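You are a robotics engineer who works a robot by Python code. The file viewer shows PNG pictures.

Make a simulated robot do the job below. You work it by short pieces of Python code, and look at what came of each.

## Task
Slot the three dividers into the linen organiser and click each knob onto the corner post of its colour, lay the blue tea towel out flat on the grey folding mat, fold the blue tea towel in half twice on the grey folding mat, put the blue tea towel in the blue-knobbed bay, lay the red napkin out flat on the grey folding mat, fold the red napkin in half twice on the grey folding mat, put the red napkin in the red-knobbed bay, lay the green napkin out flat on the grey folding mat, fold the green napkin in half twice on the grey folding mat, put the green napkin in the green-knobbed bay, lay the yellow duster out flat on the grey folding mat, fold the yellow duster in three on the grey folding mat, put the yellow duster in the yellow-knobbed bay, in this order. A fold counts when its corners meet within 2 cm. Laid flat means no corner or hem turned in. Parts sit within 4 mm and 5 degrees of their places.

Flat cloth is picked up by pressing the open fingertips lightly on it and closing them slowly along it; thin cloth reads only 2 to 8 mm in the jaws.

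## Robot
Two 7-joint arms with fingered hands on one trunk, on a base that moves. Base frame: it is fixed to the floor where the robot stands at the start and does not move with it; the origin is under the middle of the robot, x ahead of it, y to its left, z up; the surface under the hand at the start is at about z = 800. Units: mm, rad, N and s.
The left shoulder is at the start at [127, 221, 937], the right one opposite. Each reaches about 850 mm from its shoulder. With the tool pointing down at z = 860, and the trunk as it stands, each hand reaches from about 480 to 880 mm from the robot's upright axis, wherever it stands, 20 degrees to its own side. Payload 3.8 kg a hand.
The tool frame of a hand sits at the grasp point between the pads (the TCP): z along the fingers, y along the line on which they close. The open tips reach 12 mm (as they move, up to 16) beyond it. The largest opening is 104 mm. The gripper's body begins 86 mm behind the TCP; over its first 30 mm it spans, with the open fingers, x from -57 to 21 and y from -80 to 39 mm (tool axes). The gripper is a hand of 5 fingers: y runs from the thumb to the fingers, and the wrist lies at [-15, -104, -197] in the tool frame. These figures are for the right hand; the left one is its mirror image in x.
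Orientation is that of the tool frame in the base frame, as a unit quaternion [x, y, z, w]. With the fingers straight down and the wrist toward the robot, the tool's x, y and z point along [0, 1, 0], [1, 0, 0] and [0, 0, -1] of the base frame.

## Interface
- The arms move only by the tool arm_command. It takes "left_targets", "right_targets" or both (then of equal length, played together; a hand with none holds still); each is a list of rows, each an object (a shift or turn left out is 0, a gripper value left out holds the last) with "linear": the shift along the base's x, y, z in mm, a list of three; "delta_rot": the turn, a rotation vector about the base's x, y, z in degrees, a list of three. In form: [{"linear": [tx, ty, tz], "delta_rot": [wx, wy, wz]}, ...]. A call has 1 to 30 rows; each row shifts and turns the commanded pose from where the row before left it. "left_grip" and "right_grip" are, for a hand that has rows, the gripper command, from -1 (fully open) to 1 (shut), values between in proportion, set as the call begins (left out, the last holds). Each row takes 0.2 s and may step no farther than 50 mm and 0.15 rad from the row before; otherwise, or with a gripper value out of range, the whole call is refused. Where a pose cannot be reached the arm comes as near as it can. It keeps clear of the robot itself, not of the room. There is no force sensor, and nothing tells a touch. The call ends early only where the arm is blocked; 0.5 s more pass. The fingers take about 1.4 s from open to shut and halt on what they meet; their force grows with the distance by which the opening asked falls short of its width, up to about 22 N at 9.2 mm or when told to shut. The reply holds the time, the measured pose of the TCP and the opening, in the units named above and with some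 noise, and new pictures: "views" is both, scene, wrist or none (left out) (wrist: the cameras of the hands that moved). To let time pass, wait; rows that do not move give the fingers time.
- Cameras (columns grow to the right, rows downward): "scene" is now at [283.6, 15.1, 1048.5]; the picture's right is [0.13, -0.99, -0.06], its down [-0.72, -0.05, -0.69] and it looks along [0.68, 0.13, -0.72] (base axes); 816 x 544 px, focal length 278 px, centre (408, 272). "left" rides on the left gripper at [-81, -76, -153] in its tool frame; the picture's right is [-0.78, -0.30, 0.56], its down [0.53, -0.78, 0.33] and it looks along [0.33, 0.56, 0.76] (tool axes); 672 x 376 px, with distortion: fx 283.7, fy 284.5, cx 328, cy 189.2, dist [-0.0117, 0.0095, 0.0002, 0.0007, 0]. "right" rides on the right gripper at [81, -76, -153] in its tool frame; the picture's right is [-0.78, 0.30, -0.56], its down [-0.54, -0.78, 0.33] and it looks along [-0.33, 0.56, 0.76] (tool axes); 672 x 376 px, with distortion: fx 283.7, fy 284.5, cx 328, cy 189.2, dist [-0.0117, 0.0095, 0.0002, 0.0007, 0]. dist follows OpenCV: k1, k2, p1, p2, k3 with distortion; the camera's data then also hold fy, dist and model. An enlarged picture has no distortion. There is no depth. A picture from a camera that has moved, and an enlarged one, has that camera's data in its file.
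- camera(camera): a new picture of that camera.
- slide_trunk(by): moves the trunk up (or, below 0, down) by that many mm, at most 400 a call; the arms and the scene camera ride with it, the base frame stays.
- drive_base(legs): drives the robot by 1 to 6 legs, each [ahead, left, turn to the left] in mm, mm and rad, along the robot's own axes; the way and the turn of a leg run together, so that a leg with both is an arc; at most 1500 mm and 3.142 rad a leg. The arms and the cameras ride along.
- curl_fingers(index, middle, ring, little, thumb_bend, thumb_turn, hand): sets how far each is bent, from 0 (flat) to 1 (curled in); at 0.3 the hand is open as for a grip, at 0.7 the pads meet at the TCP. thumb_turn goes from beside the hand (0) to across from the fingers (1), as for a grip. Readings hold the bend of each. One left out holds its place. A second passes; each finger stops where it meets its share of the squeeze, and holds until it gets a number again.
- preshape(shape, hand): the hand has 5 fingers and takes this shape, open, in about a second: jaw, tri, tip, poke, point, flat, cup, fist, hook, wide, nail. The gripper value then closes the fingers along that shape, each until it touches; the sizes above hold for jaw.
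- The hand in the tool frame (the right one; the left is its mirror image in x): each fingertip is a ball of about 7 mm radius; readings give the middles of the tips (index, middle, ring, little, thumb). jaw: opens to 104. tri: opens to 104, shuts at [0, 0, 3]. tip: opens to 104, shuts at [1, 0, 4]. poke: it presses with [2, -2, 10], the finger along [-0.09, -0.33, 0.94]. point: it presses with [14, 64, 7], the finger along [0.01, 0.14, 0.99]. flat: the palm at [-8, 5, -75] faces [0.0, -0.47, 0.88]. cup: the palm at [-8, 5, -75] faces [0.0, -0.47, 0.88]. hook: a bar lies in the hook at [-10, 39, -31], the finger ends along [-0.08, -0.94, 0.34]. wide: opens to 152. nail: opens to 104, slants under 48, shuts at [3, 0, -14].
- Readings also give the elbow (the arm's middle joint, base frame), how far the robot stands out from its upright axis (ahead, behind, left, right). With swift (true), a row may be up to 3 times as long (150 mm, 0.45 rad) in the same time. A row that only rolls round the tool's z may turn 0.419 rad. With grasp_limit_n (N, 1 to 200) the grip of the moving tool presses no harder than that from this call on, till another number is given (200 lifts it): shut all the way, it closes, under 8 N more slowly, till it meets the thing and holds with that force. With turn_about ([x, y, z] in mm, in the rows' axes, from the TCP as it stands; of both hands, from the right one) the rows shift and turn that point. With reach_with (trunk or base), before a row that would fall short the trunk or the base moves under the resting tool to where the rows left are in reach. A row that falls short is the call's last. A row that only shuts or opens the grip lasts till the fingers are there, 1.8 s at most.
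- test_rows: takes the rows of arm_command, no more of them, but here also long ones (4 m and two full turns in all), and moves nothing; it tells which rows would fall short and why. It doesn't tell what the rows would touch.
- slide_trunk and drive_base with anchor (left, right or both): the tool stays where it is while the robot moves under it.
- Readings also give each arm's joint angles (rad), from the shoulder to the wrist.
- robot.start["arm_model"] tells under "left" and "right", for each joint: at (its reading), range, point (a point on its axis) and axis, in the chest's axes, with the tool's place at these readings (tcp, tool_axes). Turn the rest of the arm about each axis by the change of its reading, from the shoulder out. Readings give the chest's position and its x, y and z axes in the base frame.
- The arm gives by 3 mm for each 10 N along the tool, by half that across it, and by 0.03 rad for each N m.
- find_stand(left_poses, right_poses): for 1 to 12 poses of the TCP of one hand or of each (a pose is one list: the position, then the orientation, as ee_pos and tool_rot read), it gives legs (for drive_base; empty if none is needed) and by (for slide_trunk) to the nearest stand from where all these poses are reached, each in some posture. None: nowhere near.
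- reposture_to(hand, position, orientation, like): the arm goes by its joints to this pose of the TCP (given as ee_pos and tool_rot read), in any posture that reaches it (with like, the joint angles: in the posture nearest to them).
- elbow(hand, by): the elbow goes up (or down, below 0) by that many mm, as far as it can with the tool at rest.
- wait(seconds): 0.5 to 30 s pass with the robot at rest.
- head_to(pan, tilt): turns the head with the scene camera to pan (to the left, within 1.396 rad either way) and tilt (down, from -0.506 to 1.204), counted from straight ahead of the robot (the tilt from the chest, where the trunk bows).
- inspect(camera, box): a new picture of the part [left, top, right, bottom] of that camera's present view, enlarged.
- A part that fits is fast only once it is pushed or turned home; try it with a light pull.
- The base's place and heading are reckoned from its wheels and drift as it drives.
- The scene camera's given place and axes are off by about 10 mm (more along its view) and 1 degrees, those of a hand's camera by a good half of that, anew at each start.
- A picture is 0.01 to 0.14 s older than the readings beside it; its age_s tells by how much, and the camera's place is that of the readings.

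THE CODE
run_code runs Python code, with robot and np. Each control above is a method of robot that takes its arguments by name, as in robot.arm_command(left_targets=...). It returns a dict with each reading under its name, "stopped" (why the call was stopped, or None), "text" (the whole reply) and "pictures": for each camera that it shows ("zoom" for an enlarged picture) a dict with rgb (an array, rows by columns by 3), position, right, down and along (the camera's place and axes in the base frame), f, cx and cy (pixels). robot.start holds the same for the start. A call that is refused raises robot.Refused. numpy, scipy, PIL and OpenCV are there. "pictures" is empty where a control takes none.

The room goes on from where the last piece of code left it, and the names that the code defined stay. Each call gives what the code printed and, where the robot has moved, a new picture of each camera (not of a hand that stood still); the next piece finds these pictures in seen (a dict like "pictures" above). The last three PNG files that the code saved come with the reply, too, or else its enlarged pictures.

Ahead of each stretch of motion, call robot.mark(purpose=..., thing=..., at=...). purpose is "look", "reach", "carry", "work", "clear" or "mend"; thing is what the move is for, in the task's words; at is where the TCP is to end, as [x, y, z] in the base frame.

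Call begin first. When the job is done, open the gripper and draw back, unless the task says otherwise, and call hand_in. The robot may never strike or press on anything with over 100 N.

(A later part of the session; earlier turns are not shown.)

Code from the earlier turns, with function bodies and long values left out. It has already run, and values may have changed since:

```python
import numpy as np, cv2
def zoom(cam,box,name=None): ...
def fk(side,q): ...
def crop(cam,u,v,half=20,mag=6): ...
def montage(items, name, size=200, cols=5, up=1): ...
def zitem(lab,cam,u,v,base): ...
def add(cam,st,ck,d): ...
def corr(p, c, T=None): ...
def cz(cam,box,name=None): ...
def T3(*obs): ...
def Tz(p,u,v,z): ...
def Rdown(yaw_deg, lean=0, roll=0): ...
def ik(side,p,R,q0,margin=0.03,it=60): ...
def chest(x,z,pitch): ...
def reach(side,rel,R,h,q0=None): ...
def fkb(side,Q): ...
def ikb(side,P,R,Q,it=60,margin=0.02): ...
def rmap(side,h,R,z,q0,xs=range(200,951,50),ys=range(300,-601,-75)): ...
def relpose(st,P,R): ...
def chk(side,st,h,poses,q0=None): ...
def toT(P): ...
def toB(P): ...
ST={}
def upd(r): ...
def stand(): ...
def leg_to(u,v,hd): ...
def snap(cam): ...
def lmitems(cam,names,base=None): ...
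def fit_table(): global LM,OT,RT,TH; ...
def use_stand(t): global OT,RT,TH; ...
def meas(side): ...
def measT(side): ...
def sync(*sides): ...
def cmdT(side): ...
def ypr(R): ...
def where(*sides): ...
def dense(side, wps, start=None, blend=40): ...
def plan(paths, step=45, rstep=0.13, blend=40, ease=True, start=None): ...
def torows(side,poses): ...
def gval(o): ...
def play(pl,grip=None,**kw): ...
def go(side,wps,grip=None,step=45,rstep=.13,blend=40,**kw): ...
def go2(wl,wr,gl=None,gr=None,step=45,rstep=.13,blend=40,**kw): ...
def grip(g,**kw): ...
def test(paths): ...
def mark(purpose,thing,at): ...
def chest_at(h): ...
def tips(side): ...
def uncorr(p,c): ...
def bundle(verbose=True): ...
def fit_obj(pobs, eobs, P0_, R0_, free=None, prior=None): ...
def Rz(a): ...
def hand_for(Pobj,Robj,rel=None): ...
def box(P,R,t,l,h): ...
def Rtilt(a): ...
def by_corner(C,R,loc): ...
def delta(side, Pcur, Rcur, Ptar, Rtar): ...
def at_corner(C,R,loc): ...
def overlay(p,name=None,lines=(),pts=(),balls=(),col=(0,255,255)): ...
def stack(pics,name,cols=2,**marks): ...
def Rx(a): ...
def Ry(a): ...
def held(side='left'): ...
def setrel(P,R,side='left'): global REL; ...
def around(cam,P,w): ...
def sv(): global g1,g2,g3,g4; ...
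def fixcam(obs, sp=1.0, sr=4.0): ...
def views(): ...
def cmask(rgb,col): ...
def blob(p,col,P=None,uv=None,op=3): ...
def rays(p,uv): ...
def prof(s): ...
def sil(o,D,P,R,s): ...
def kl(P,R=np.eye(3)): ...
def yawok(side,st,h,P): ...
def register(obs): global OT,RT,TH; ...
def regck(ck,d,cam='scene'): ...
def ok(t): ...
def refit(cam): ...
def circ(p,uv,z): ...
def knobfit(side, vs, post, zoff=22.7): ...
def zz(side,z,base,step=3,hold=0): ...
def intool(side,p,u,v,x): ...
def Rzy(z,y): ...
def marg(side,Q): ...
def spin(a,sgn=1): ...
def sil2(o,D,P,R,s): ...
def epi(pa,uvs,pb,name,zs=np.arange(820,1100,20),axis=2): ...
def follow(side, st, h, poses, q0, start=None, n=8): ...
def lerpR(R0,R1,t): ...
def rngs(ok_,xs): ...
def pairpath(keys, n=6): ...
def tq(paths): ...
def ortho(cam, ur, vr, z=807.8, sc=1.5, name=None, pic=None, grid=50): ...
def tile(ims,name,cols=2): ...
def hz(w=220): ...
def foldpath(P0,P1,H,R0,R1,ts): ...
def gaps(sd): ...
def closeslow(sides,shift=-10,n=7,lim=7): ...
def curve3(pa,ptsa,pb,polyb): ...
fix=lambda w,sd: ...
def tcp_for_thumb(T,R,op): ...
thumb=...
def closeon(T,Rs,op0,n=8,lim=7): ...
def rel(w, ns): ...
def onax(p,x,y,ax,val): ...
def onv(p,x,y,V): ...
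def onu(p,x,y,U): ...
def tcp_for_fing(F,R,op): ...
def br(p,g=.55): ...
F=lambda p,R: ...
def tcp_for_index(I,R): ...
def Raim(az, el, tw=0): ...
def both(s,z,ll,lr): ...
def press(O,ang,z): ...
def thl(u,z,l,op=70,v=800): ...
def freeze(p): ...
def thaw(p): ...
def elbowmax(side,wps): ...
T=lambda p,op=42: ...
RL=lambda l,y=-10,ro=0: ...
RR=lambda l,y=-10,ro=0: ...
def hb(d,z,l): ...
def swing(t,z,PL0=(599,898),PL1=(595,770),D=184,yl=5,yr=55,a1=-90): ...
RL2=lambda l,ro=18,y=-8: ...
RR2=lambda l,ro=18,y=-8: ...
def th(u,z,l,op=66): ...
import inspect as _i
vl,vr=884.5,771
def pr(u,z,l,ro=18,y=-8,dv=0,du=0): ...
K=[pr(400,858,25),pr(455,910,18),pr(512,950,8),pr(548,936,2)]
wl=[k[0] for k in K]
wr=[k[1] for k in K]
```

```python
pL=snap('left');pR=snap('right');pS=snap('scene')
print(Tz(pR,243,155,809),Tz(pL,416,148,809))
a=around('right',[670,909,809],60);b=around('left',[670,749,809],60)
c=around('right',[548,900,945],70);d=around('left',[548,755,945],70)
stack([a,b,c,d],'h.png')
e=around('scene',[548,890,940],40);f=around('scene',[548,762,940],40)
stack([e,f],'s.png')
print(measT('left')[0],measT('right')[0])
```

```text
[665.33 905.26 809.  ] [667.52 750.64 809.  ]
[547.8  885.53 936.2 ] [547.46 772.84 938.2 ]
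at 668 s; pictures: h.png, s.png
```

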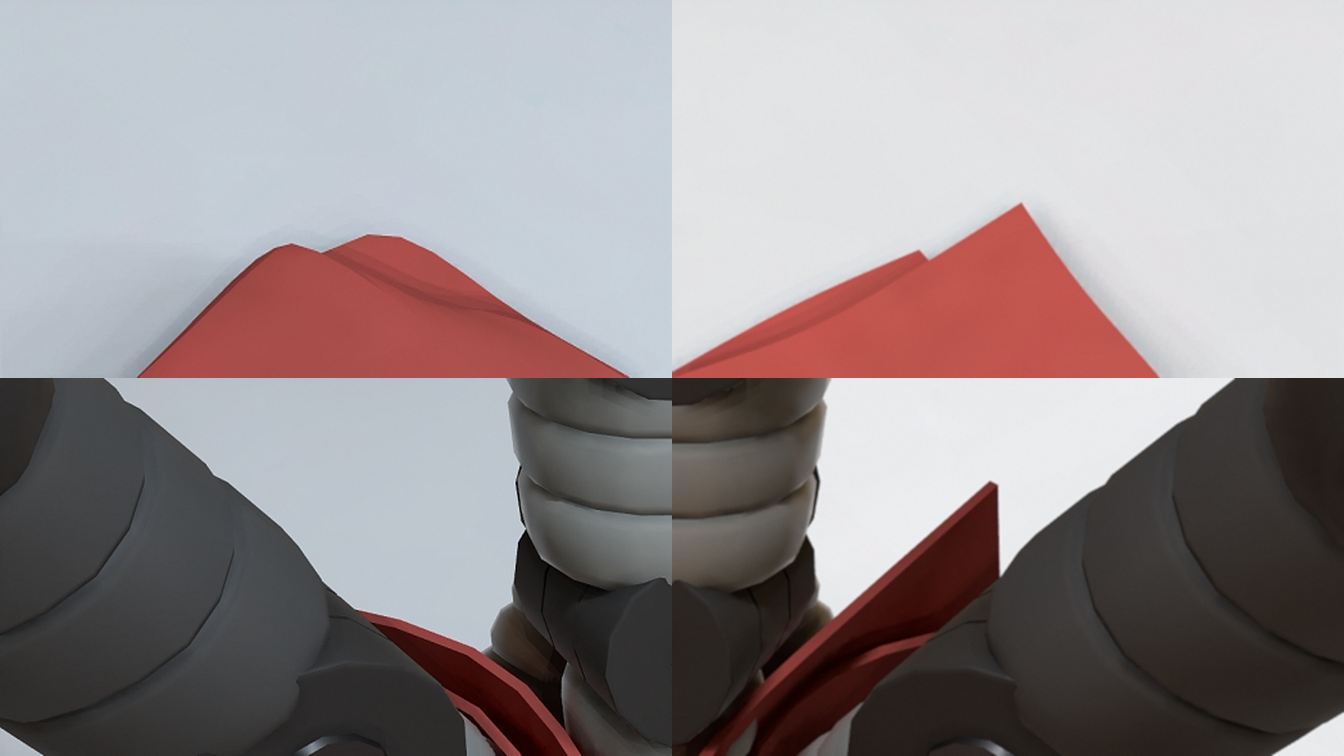

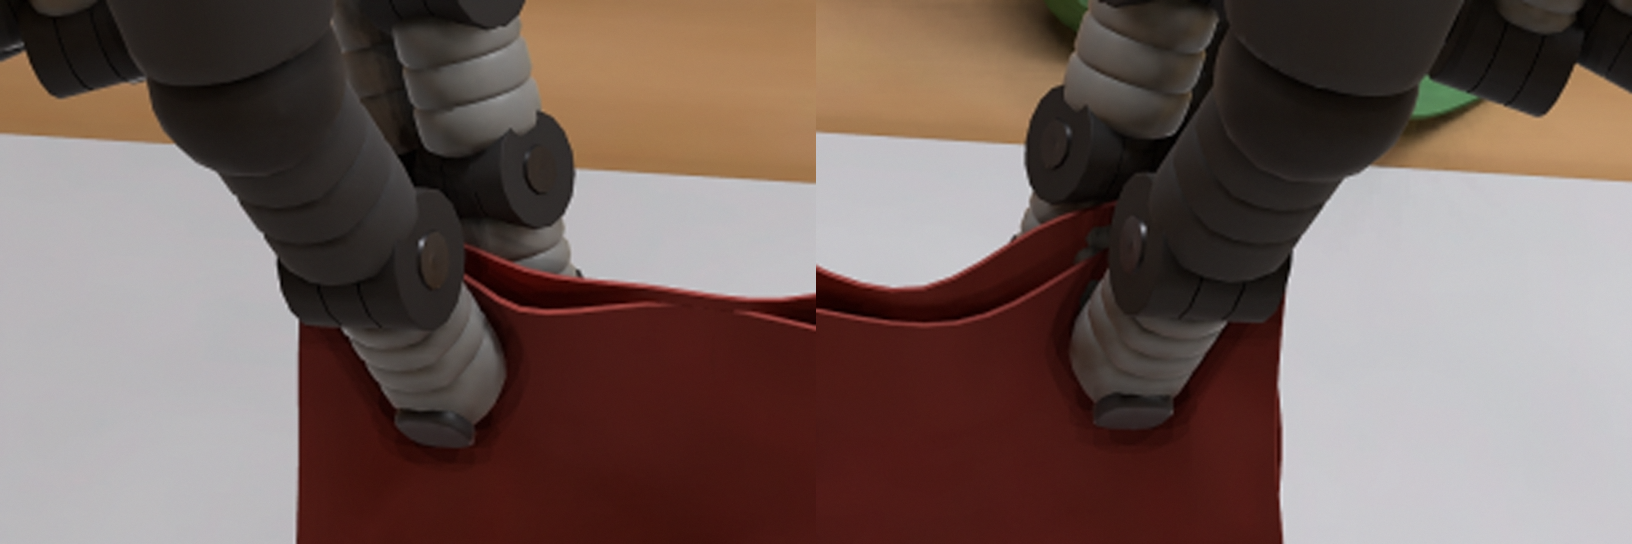

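```python
print('far L', Tz(a,292,243,812),Tz(a,385,236,808))
print('far R', Tz(b,1021-672,204,811),Tz(b,921-672,250,807))
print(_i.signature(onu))
print('hemL',onu(e,520,312,546),onu(e,560,280,551),onu(e,298,330,548),onu(e,298,500,546))
print('hemR',onu(f,1050-816,290,547),onu(f,1080-816,210,551),onu(f,1288-816,270,549),onu(f,1280-816,480,547))
print('cornerR',onu(d,994-672,483-378,551),onu(d,994-672,483-378,555),onv(d,994-672,483-378,746),onv(d,994-672,483-378,750))
print(toT(tips('left')),toT(tips('right')))
```

```text
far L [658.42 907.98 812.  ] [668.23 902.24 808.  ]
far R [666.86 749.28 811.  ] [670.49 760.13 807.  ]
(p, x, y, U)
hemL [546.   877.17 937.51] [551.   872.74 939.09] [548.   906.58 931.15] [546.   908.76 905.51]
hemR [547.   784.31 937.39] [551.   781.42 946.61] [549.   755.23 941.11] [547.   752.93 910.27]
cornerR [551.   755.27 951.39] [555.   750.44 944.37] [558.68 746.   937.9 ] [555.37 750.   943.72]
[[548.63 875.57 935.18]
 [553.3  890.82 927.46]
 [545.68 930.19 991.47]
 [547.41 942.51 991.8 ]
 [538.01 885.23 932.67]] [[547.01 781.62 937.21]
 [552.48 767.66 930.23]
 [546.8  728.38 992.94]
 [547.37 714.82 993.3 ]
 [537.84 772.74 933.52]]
at 668 s; pictures: none, as the robot has not moved
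```

```python
K=[pr(576,921,-2),pr(612,880,-5),pr(636,848,-8,du=-1),pr(647,830,-9,du=-2)]
wl=[k[0] for k in K];wr=[k[1] for k in K]
t=tq({'left':wl,'right':wr});print(t)
if t.startswith('every'):
    mark('work','red napkin',[645,884,830])
    r=go2(wl,wr,step=18)
    print(gaps('left'),gaps('right'))
    stack(hz(200),'h.png')
    ortho('scene',(450,730),(690,970),name='o.png',sc=2.2,z=811)
```

```text
right hand would fall short: row 4 (row 4: the arm is stretched; short by 10.0 mm and 0.0 rad; the last pose is in reach with the trunk moved by -150.0 mm; with reach_wit
at 668 s; pictures: scene
```

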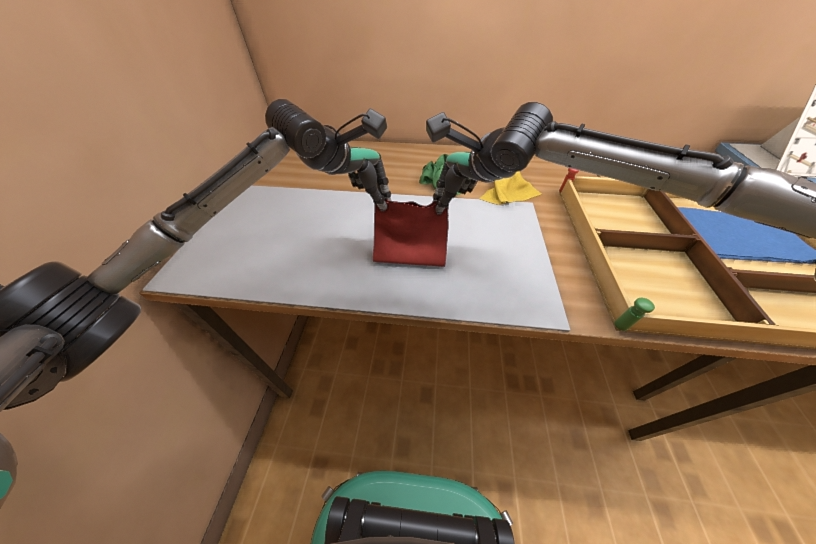

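```python
for l in (-6,-4,-2,0):
    K=[pr(576,921,0),pr(612,880,l/2),pr(636,848,l,du=-1),pr(647,830,l,du=-2),pr(655,850,l+3,du=-2)]
    print(l,tq({'left':[k[0] for k in K],'right':[k[1] for k in K]})[:100])
```

```text
-6 every row is in reach
-4 every row is in reach
-2 every row is in reach
0 every row is in reach
at 668 s; pictures: scene
```

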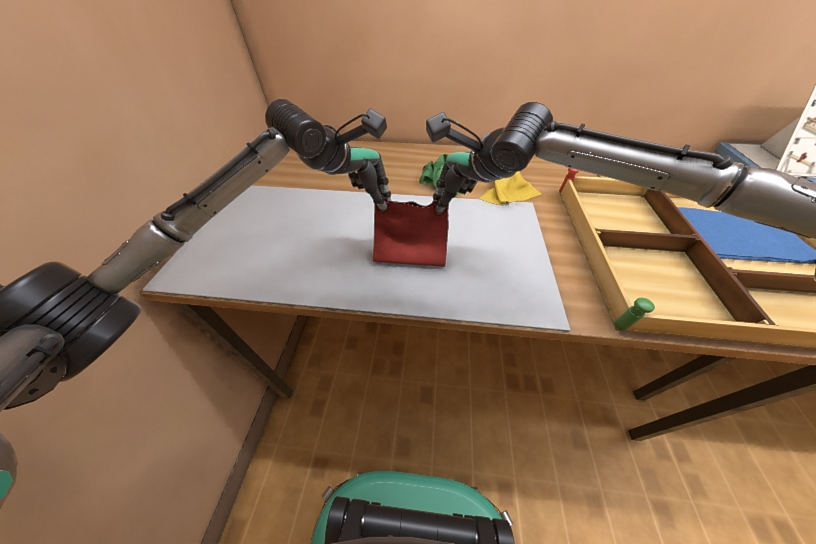

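```python
K=[pr(576,921,-1),pr(612,880,-4),pr(636,848,-6,du=-1),pr(647,830,-6,du=-2)]
wl=[k[0] for k in K];wr=[k[1] for k in K]
mark('work','red napkin',[645,884,830])
r=go2(wl,wr,step=18)
print(gaps('left'),gaps('right'))
stack(hz(200),'h.png')
ortho('scene',(450,730),(690,970),name='o.png',sc=2.2,z=811)
```

```text
[14.6 17.1] [13.3 15.8]
at 671 s; pictures: scene, right, left, h.png, o.png
```

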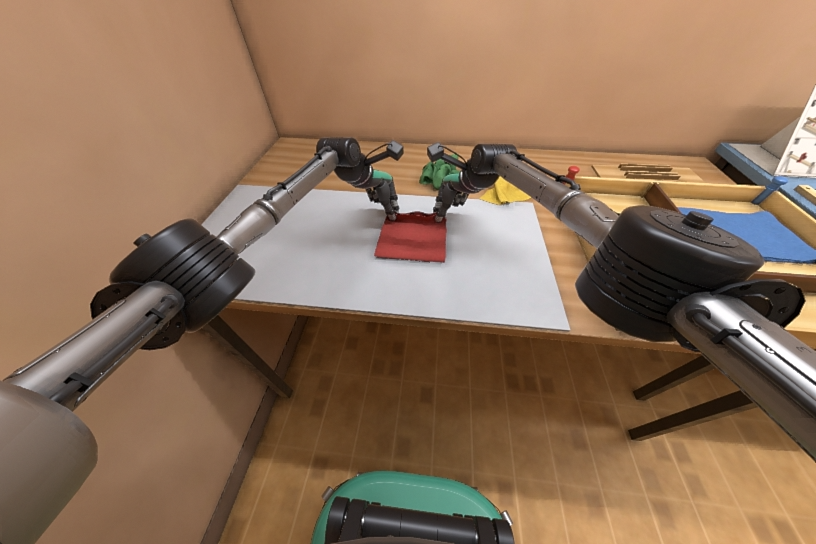

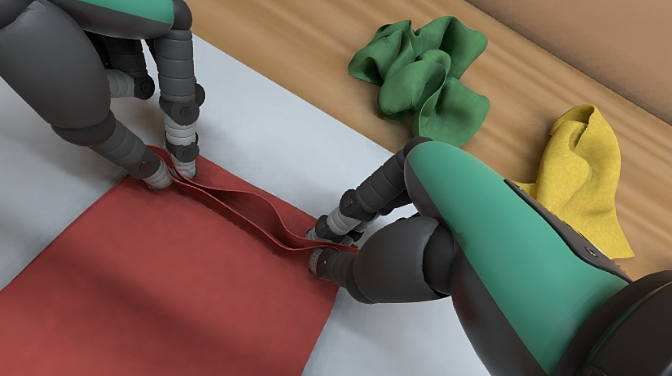

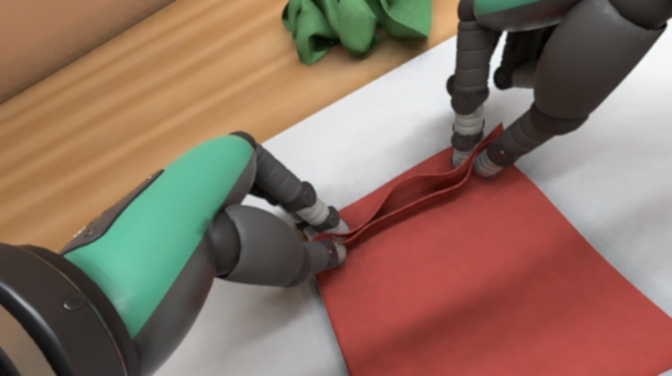

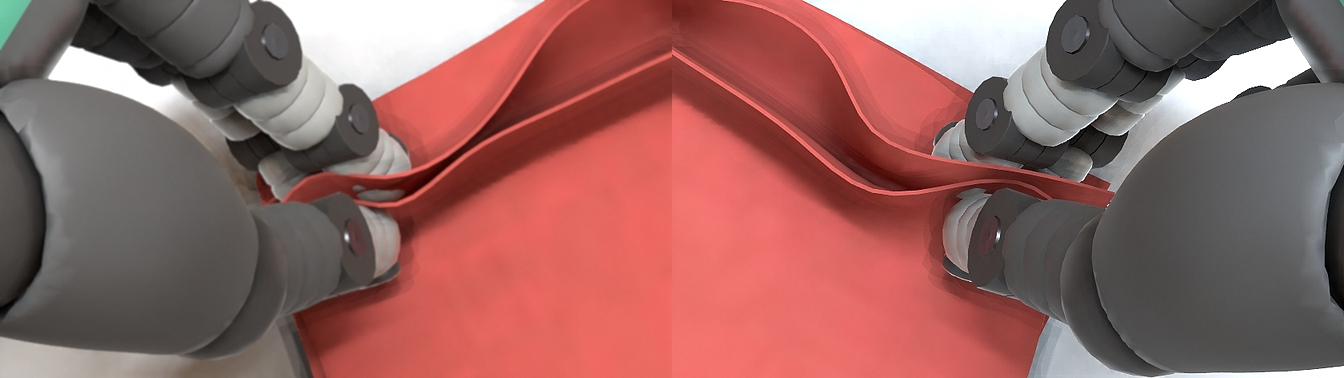

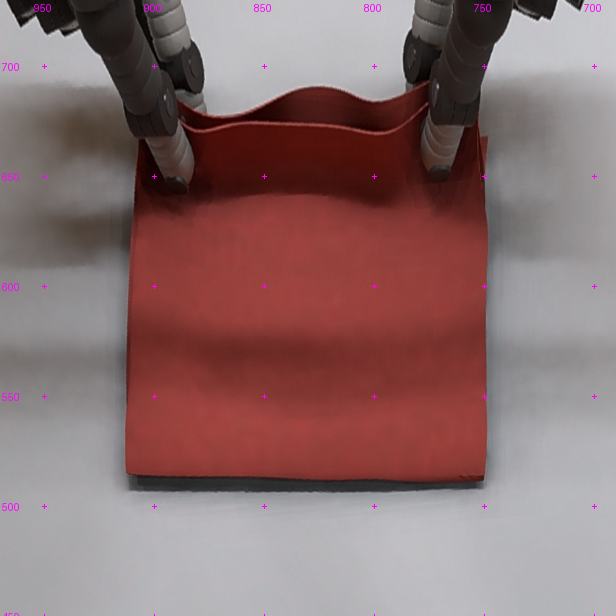

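```python
K=[pr(652,831,-4,du=-2),pr(658,834,-2,du=-2),pr(663,842,0,du=-2),pr(668,865,4,du=-2),pr(655,900,6,du=-2)]
wl=[k[0] for k in K];wr=[k[1] for k in K]
t=tq({'left':wl,'right':wr});print(t)
if t.startswith('every'):
    mark('clear','red napkin',[655,884,900])
    Kp=[pr(649,830,-5,du=-2)]+K[:3]+[pr(666,853,2,du=-2),K[3],pr(664,882,5,du=-2),K[4]]
    r=play({'left':[k[0] for k in Kp],'right':[k[1] for k in Kp]},{'left':44,'right':44},grasp_limit_n=200)
    stack([around('left',[668,830,812],260),around('right',[668,830,812],260)],'h.png')
    ortho('scene',(450,730),(690,970),name='o.png',sc=2.2,z=812)
```

```text
every row is in reach
at 674 s; pictures: scene, right, left, h.png, o.png
```

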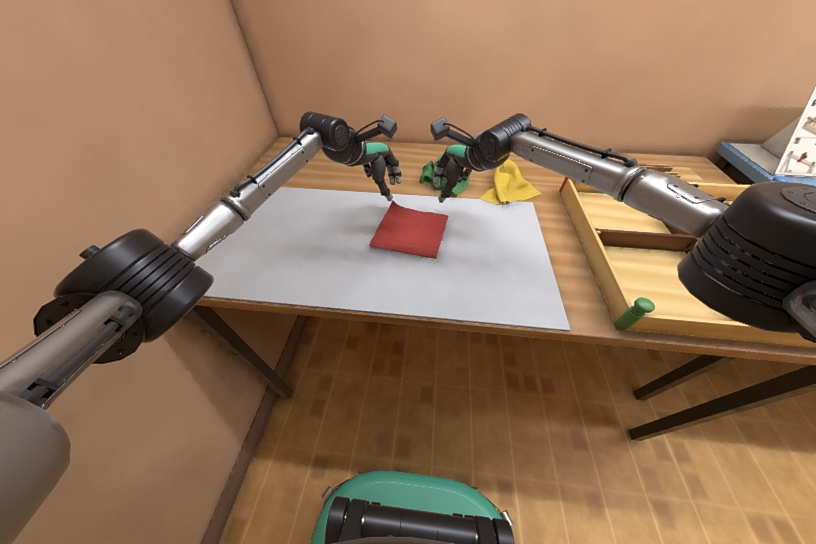

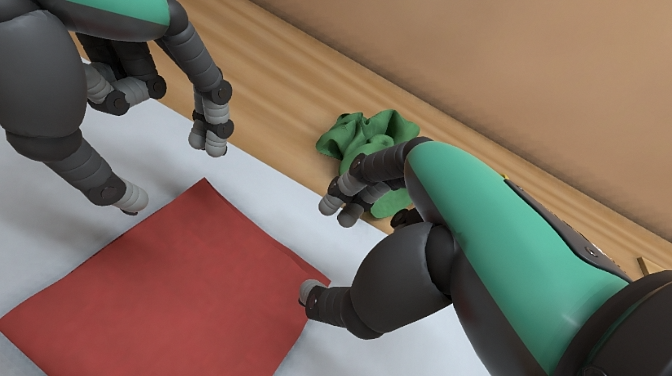

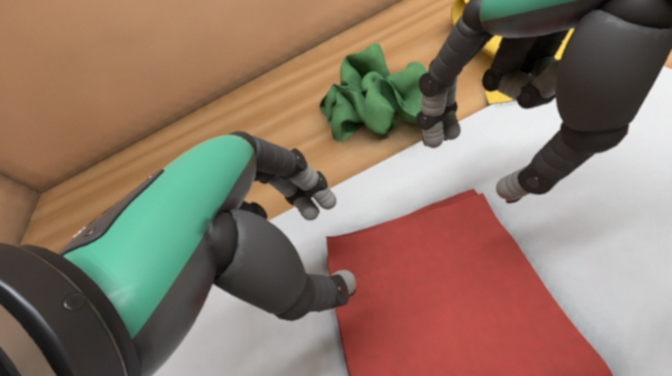

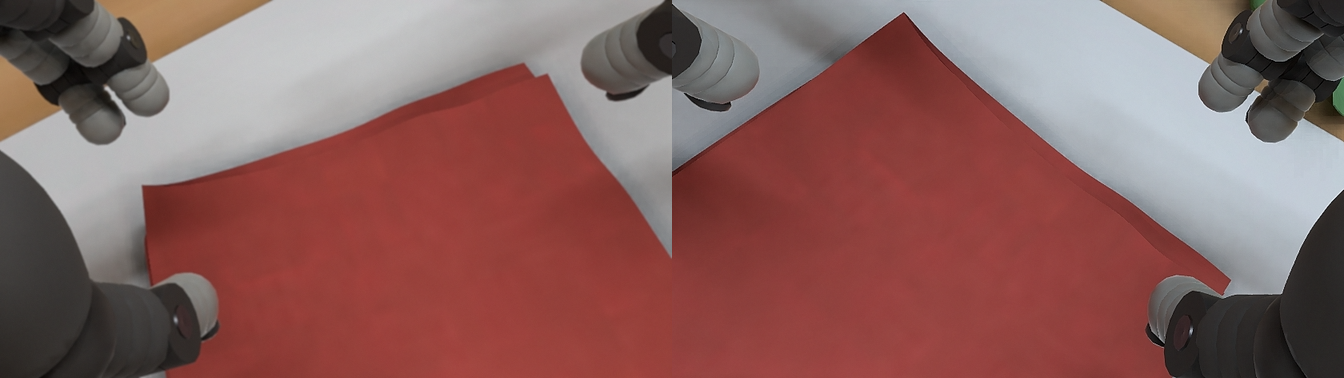

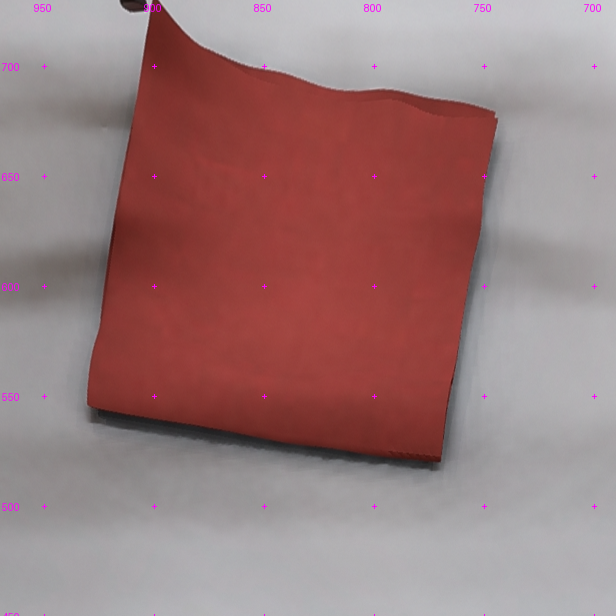

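```python
pL=snap('left');pR=snap('right');pS=snap('scene')
a=around('right',[695,900,822],70);b=around('left',[695,900,822],70)
c=around('left',[677,746,812],50);d=around('right',[677,746,812],50)
stack([br(a,.7),br(b,.7),br(c,.7),br(d,.7)],'h.png') if False else stack([a,b,c,d],'h.png')
e=around('scene',[695,900,822],70);f=around('scene',[677,746,812],70)
stack([e,f],'s.png')
```

```text
at 674 s; pictures: h.png, s.png
```

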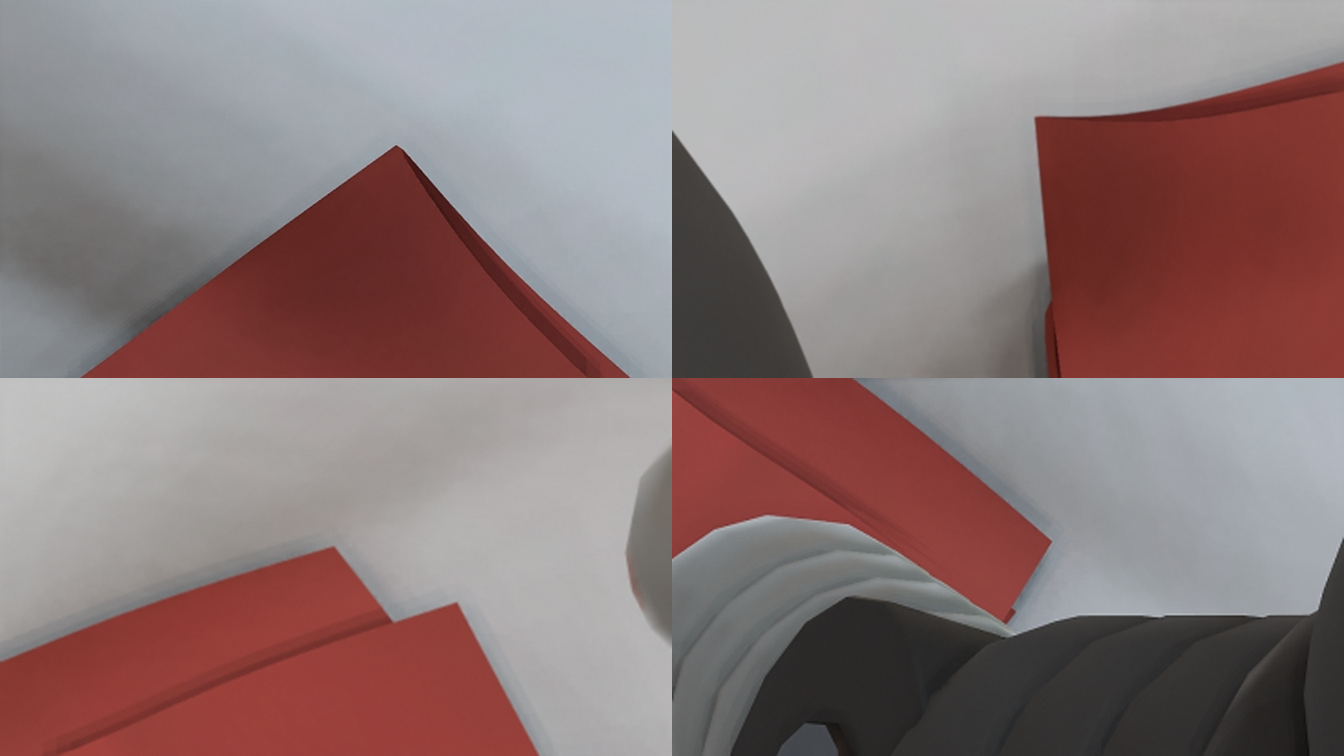

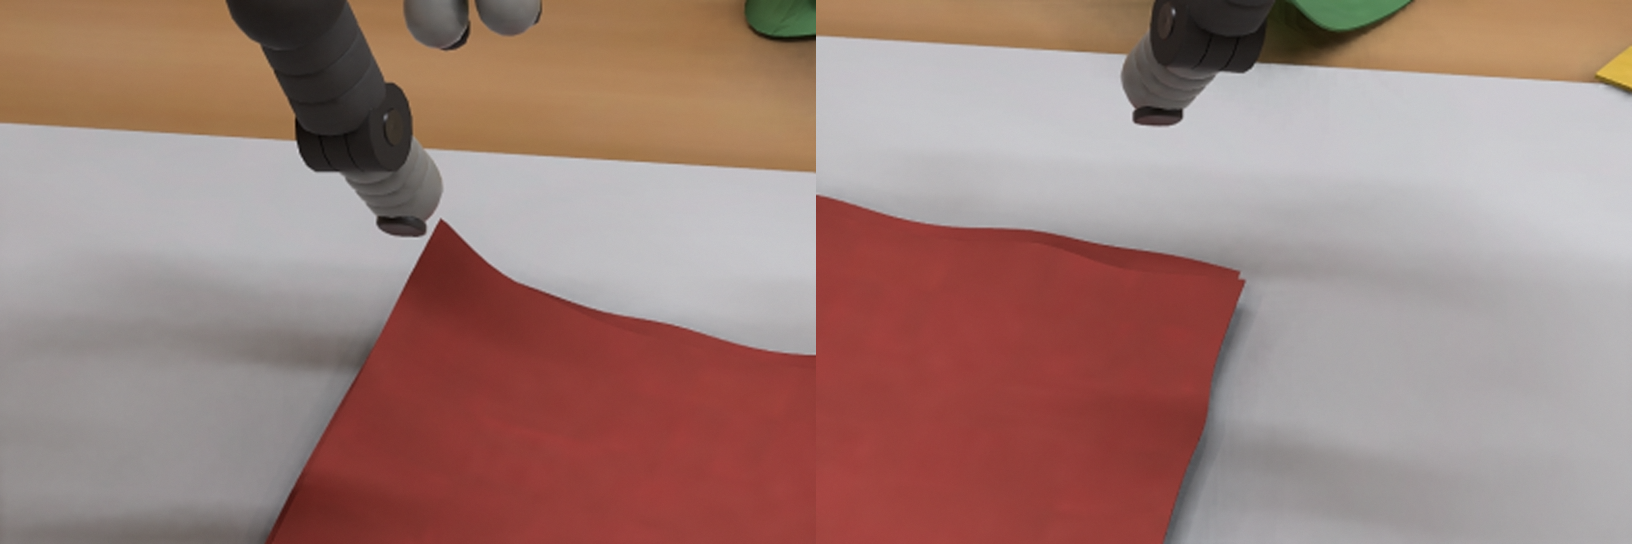

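```python
print(T3((a,398,146),(b,1036-672,117),(e,441,219)))
print(T3((c,334,546-378),(d,1051-672,541-378),(f,1240-816,272)))
print(T3((c,458,603-378),(f,1245-816,280)))
print(Tz(d,1014-672,610-378,808))
print('lower left edge',Tz(b,1048-672,305,809),Tz(b,1047-672,370,809))
```

```text
(array([692.05, 892.48, 840.15]), [0.9, 0.6, 1.0])
(array([679.9 , 744.81, 811.51]), [0.3, 0.4, 0.2])
(array([668.16, 744.5 , 818.42]), [0.1, 0.1])
[676.09 744.39 808.  ]
lower left edge [688.98 903.04 809.  ] [682.4  905.71 809.  ]
at 674 s; pictures: none, as the robot has not moved
```

```python
def rigid2(c,ang,z,L=(10,60),Rr=(10,-52),lean=1.8):
    a=np.radians(ang);M=np.array([[np.cos(a),-np.sin(a)],[np.sin(a),np.cos(a)]]);c=np.array(c,float)
    return (np.array([*(c+M@L),z]),Rdown(-8+ang,lean,-18)),(np.array([*(c+M@Rr),z]),Rdown(8+ang,lean,18))
K=[rigid2((604,835),-6,872),rigid2((604,835),-8.5,845),rigid2((607,835),-8.5,826)]
wl=[k[0] for k in K];wr=[k[1] for k in K]
K2=[rigid2((607,835),-8.5,822.7),rigid2((423,828),0,822.7)]
t=tq({'left':wl+[k[0] for k in K2],'right':wr+[k[1] for k in K2]});print(t)
if t.startswith('every'):
    mark('work','red napkin',wl[-1][0])
    r=go2(wl,wr,gl=90,gr=90,step=14,blend=10)
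    print(toT(tips('left'))[[0,1,4]],toT(tips('right'))[[0,1,4]])
    stack([around('left',[668,830,812],300),around('right',[668,830,812],300)],'h.png')
    ortho('scene',(470,750),(690,970),name='o.png',sc=2.2,z=812)
```

```text
every row is in reach
[[668.67 874.15 825.29]
 [672.46 889.12 821.64]
 [578.13 905.56 821.38]] [[659.95 792.38 827.78]
 [659.77 775.82 822.42]
 [554.17 784.07 821.57]]
at 677 s; pictures: scene, right, left, h.png, o.png
```

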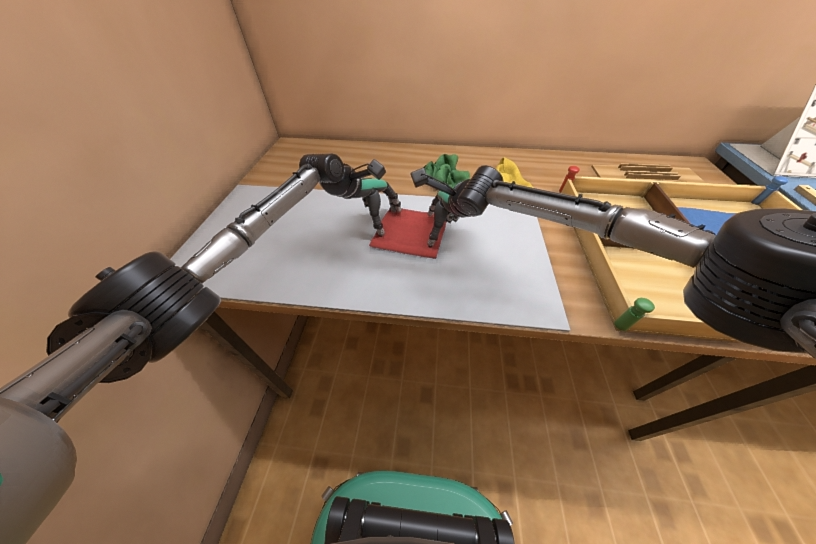

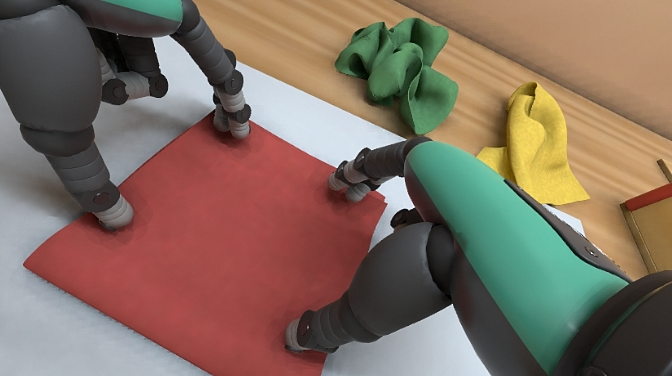

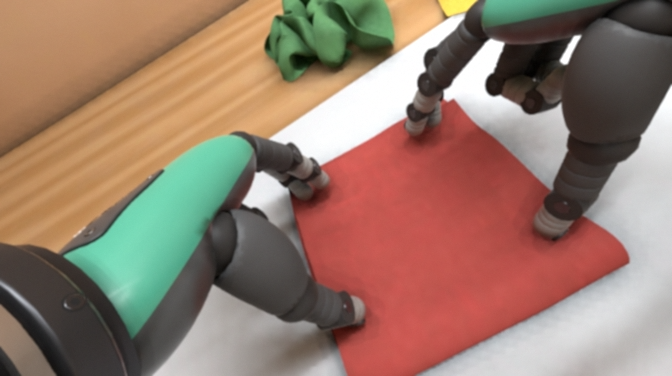

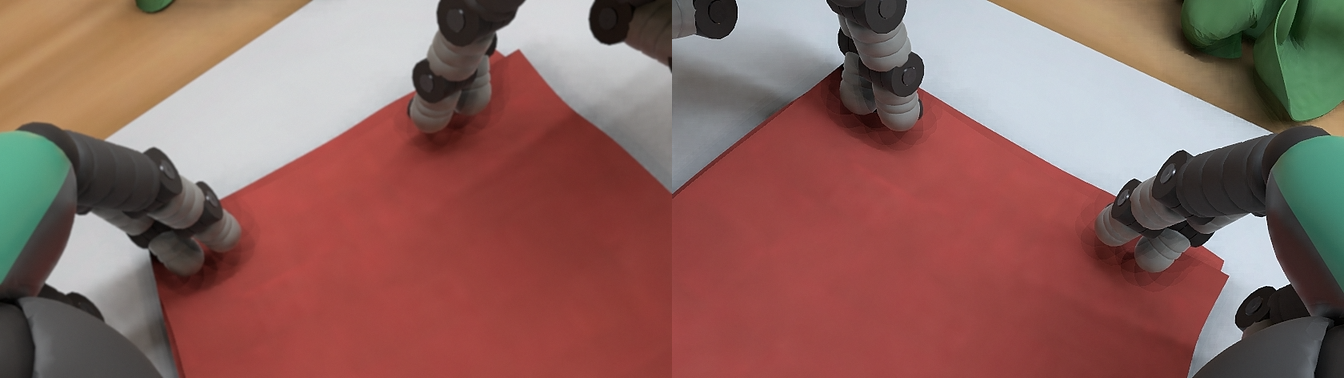

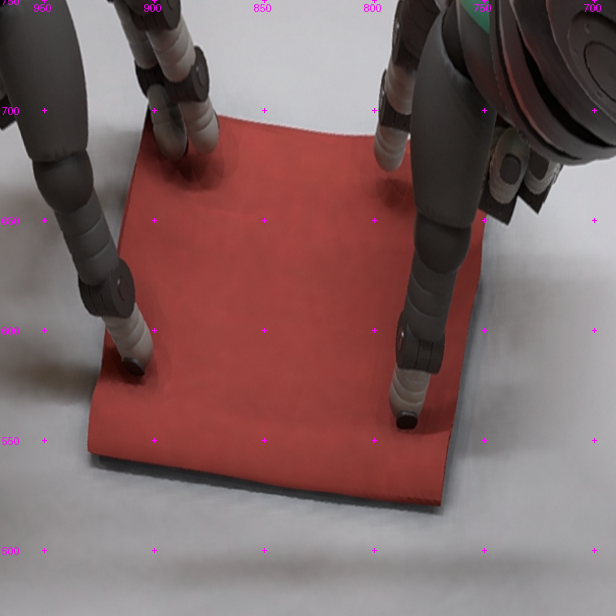

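```python
K=[rigid2((607,835),-8.5,823.2)]
mark('work','red napkin',rigid2((420,828),0,823.2)[0][0])
r=play({'left':[K[0][0]],'right':[K[0][1]]})
n=12;S=lambda t:3*t*t-2*t**3
K=[rigid2(np.array([607,835])*(1-S(t))+np.array([420,828])*S(t),-8.5*(1-S(t)),823.2) for t in np.linspace(0,1,n+1)[1:]]
r=play({'left':[k[0] for k in K],'right':[k[1] for k in K]})
stack([around('left',[420,830,812],330),around('right',[420,830,812],330)],'h.png')
ortho('scene',(300,560),(690,970),name='o.png',sc=2.2,z=812)
```

```text
at 681 s; pictures: scene, right, left, h.png, o.png
```

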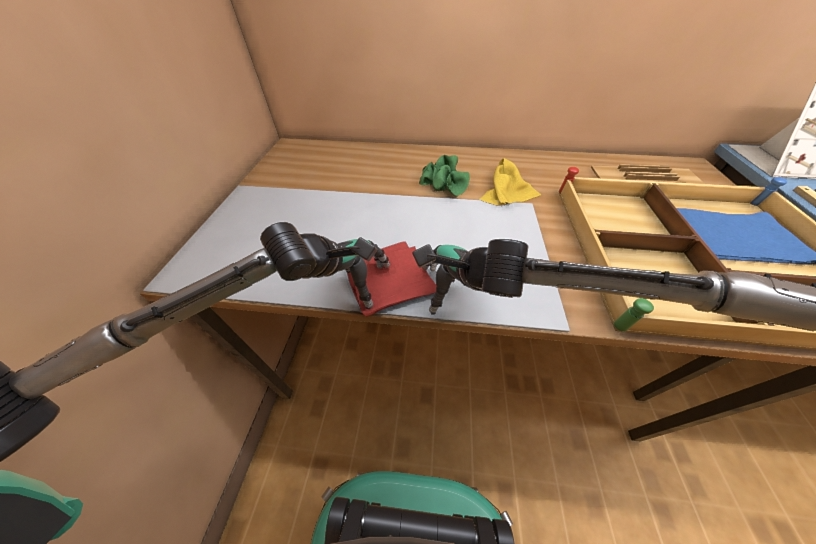

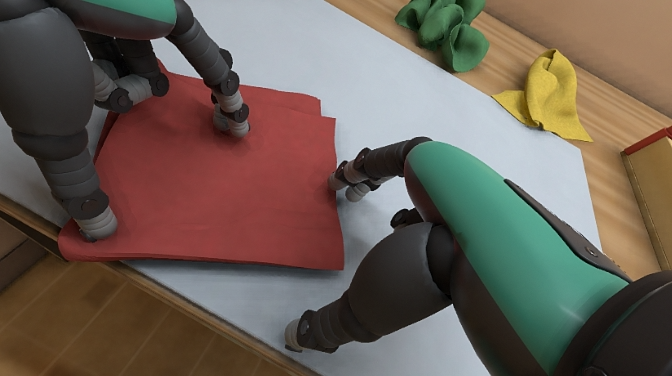

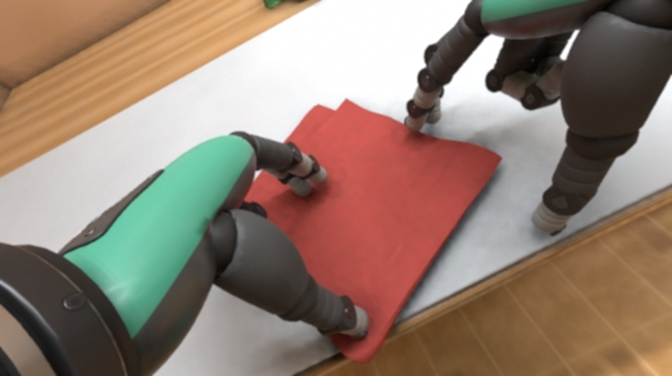

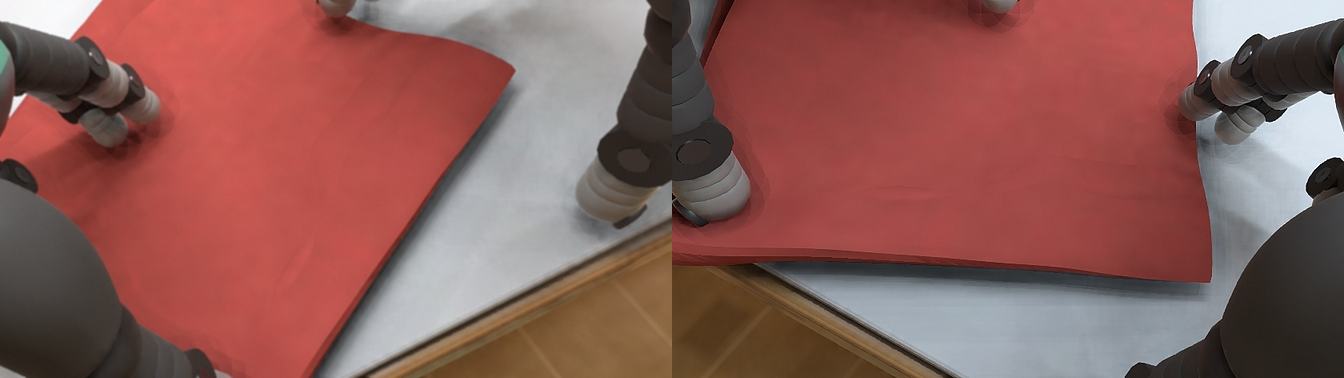

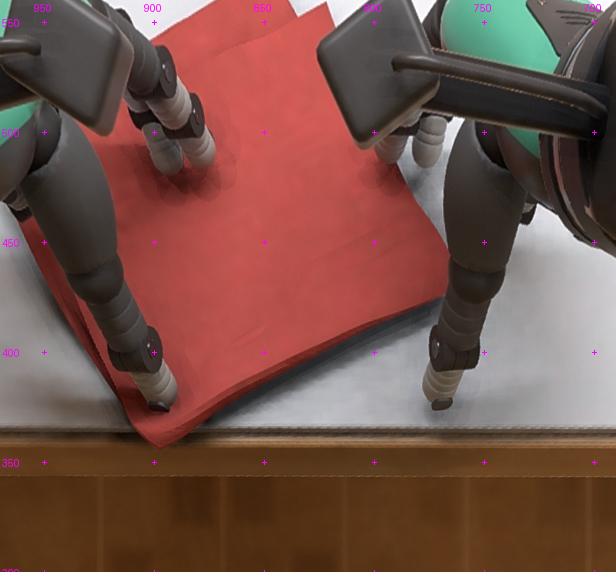

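```python
print(toT(tips('left'))[[0,1,4]],toT(tips('right'))[[0,1,4]])
a=around('right',[560,830,812],110);b=around('left',[560,830,812],110)
c=around('right',[500,950,812],130);d=around('right',[380,900,812],120)
stack([a,b,c,d],'h.png')
e=around('scene',[560,830,812],110);f=around('scene',[400,900,812],160)
stack([e,f],'s.png')
ortho('right',(340,600),(730,990),name='o.png',sc=2.6,z=810)
```

```text
[[479.77 874.9  822.69]
 [482.11 890.3  818.13]
 [375.83 892.78 819.51]] [[481.16 792.62 825.83]
 [483.28 776.22 820.41]
 [377.56 769.64 819.75]]
at 681 s; pictures: h.png, s.png, o.png
```

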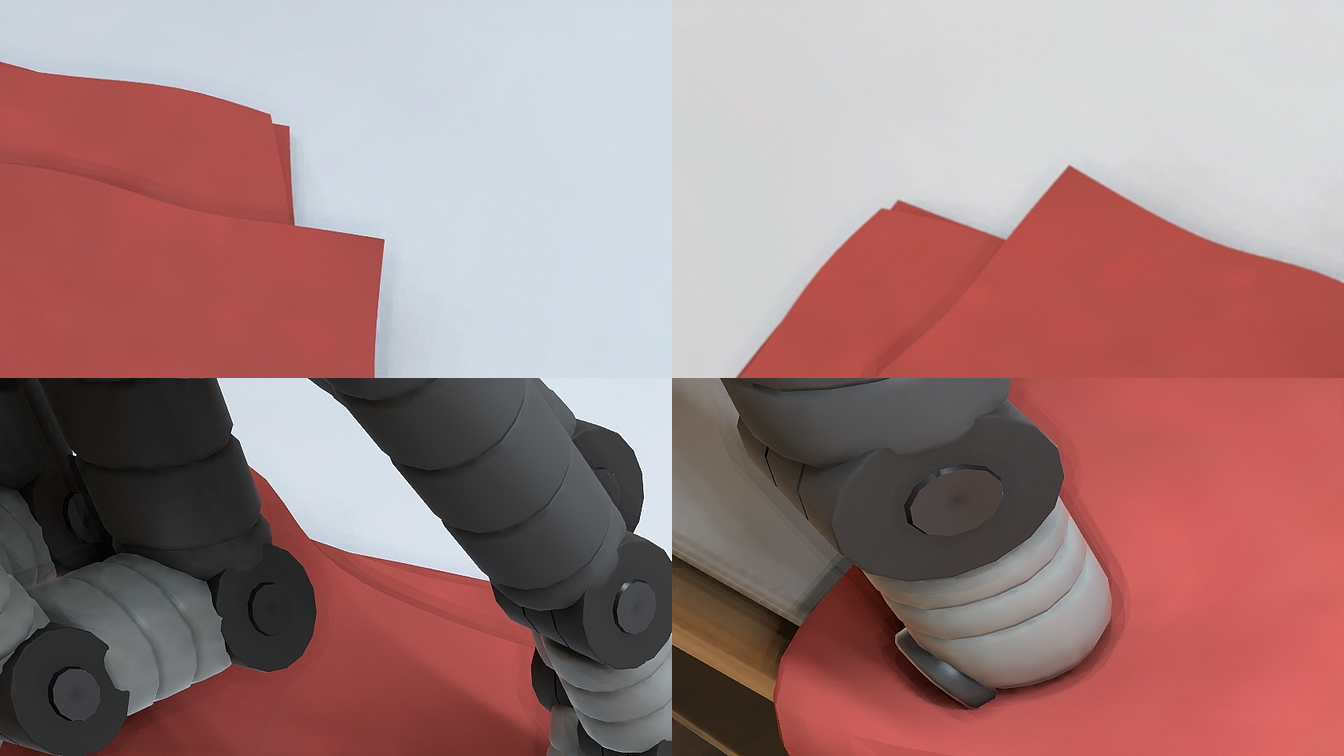

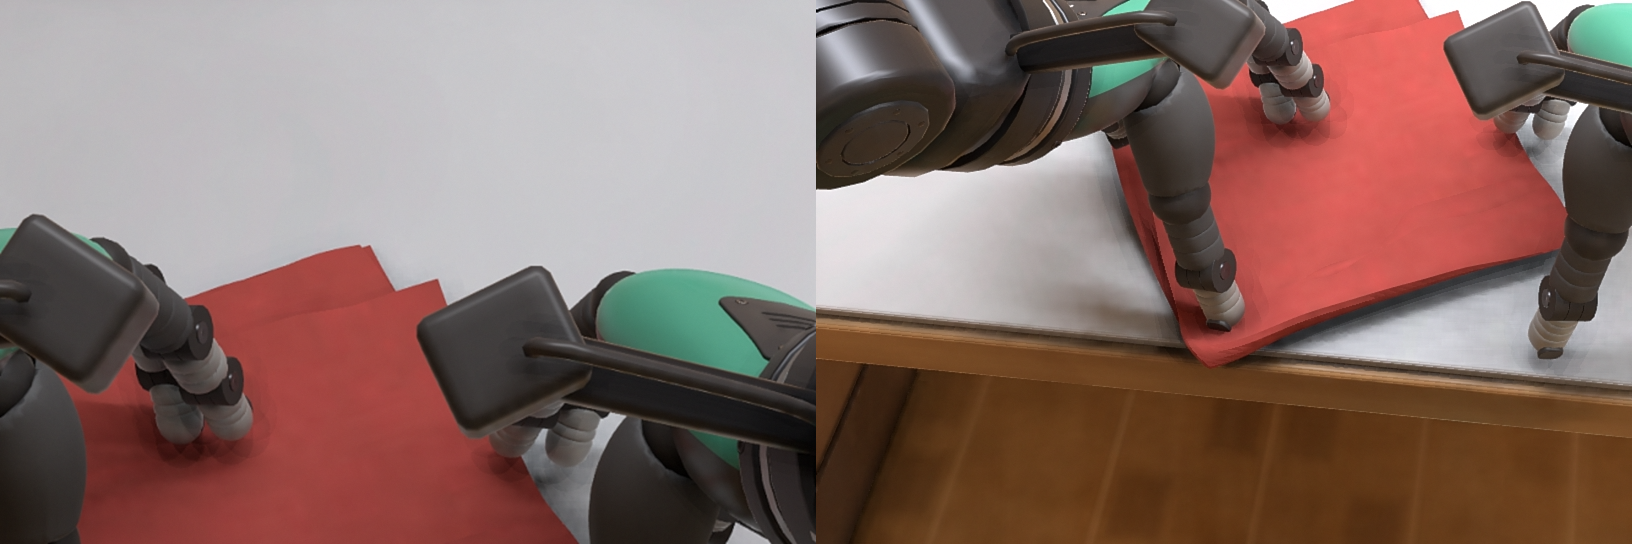

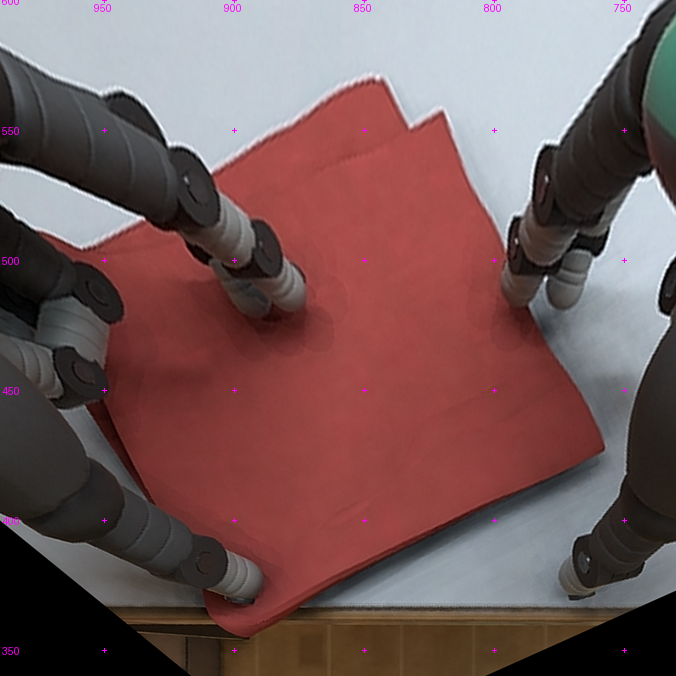

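```python
print('top',T3((a,384,240),(b,1069-672,165),(e,438,280)))
print('2nd',T3((a,270,114),(b,882-672,208),(e,362,245)))
print('3rd',T3((a,289,126),(b,898-672,200),(e,370,246)))
print('3rd edge',Tz(a,294,224,808.5),Tz(b,1005-672,240,808.5))
for p in [(376,320),(375,376)]: print('top edge',Tz(a,*p,812))
g=around('left',[490,790,812],200);h_=around('right',[470,790,812],200)
stack([g,h_],'h.png')
print(ST['left_opening'] if 'left_opening' in ST else [k for k in ST])
```

```text
top (array([558.29, 820.63, 811.92]), [1.8, 1.0, 1.3])
2nd (array([580.59, 848.76, 803.87]), [1.4, 0.9, 0.8])
3rd (array([581.88, 845.71, 802.61]), [1.5, 1.0, 1.1])
3rd edge [552.55 833.17 808.5 ] [555.27 834.58 808.5 ]
top edge [539.22 813.93 812.  ]
top edge [528.87 809.57 812.  ]
91.7
at 681 s; pictures: h.png
```

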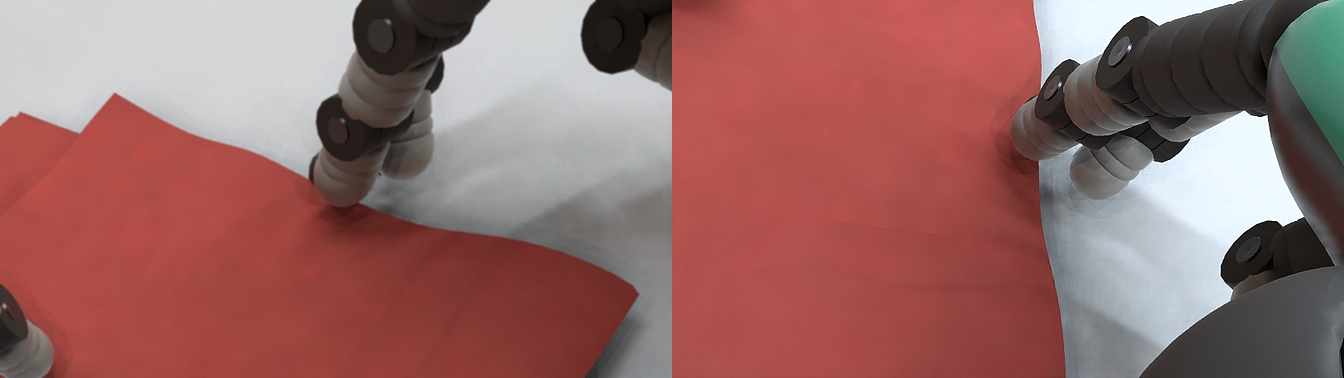

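```python
for z in (812,815,818): print(z,Tz(e,438,280,z),Tz(a,384,240,z),Tz(b,1069-672,165,z))
for z in (808,810): print(z,Tz(e,370,246,z),Tz(a,289,126,z),Tz(b,898-672,200,z))
print(Tz(e,394,291,808))
C=curve3(g,[(115,93),(160,122),(200,139),(250,148),(300,175),(380,212),(440,229),(520,243),(580,265),(637,292)],snap('right'),[(335,118),(335,150),(339,172),(336,195),(340,220),(343,245),(343,270)])
print(C)
```

```text
812 [559.15 821.73 812.  ] [555.67 819.7  812.  ] [559.67 820.13 812.  ]
815 [556.08 821.49 815.  ] [552.16 819.29 815.  ] [556.2  820.88 815.  ]
818 [553.01 821.24 818.  ] [548.66 818.89 818.  ] [552.73 821.64 818.  ]
808 [576.93 846.02 808.  ] [572.94 843.53 808.  ] [576.72 845.73 808.  ]
810 [574.83 845.75 810.  ] [570.47 843.01 810.  ] [574.28 845.96 810.  ]
[556.66 835.82 808.  ]
(115, 93) [  1. 335. 118.] [556.4 820.6 812.8]
(160, 122) [  0. 335. 131.] [542.9 814.  809.2]
(200, 139) [  0. 335. 143.] [529.5 808.1 809.3]
(250, 148) [  0. 336. 154.] [509.5 802.4 818.8]
(300, 175) [  0. 339. 172.] [504.4 792.5 806.6]
(380, 212) [  0. 336. 195.] [477.8 785.9 812.4]
(440, 229) [  0. 339. 212.] [465.4 778.3 812.7]
(520, 243) [  0. 341. 230.] [447.5 771.7 820.9]
(580, 265) [  0. 343. 248.] [436.9 765.4 819.7]
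(637, 292) [  0. 343. 266.] [426.4 760.4 818.4]
[[556.43 820.58 812.81]
 [542.89 813.99 809.19]
 [529.53 808.1  809.26]
 [509.55 802.44 818.83]
 [504.4  792.45 806.65]
 [477.77 785.88 812.4 ]
 [465.36 778.26 812.69]
 [447.48 771.67 820.89]
 [436.91 765.39 819.73]
 [426.36 760.45 818.36]]
at 681 s; pictures: none, as the robot has not moved
```

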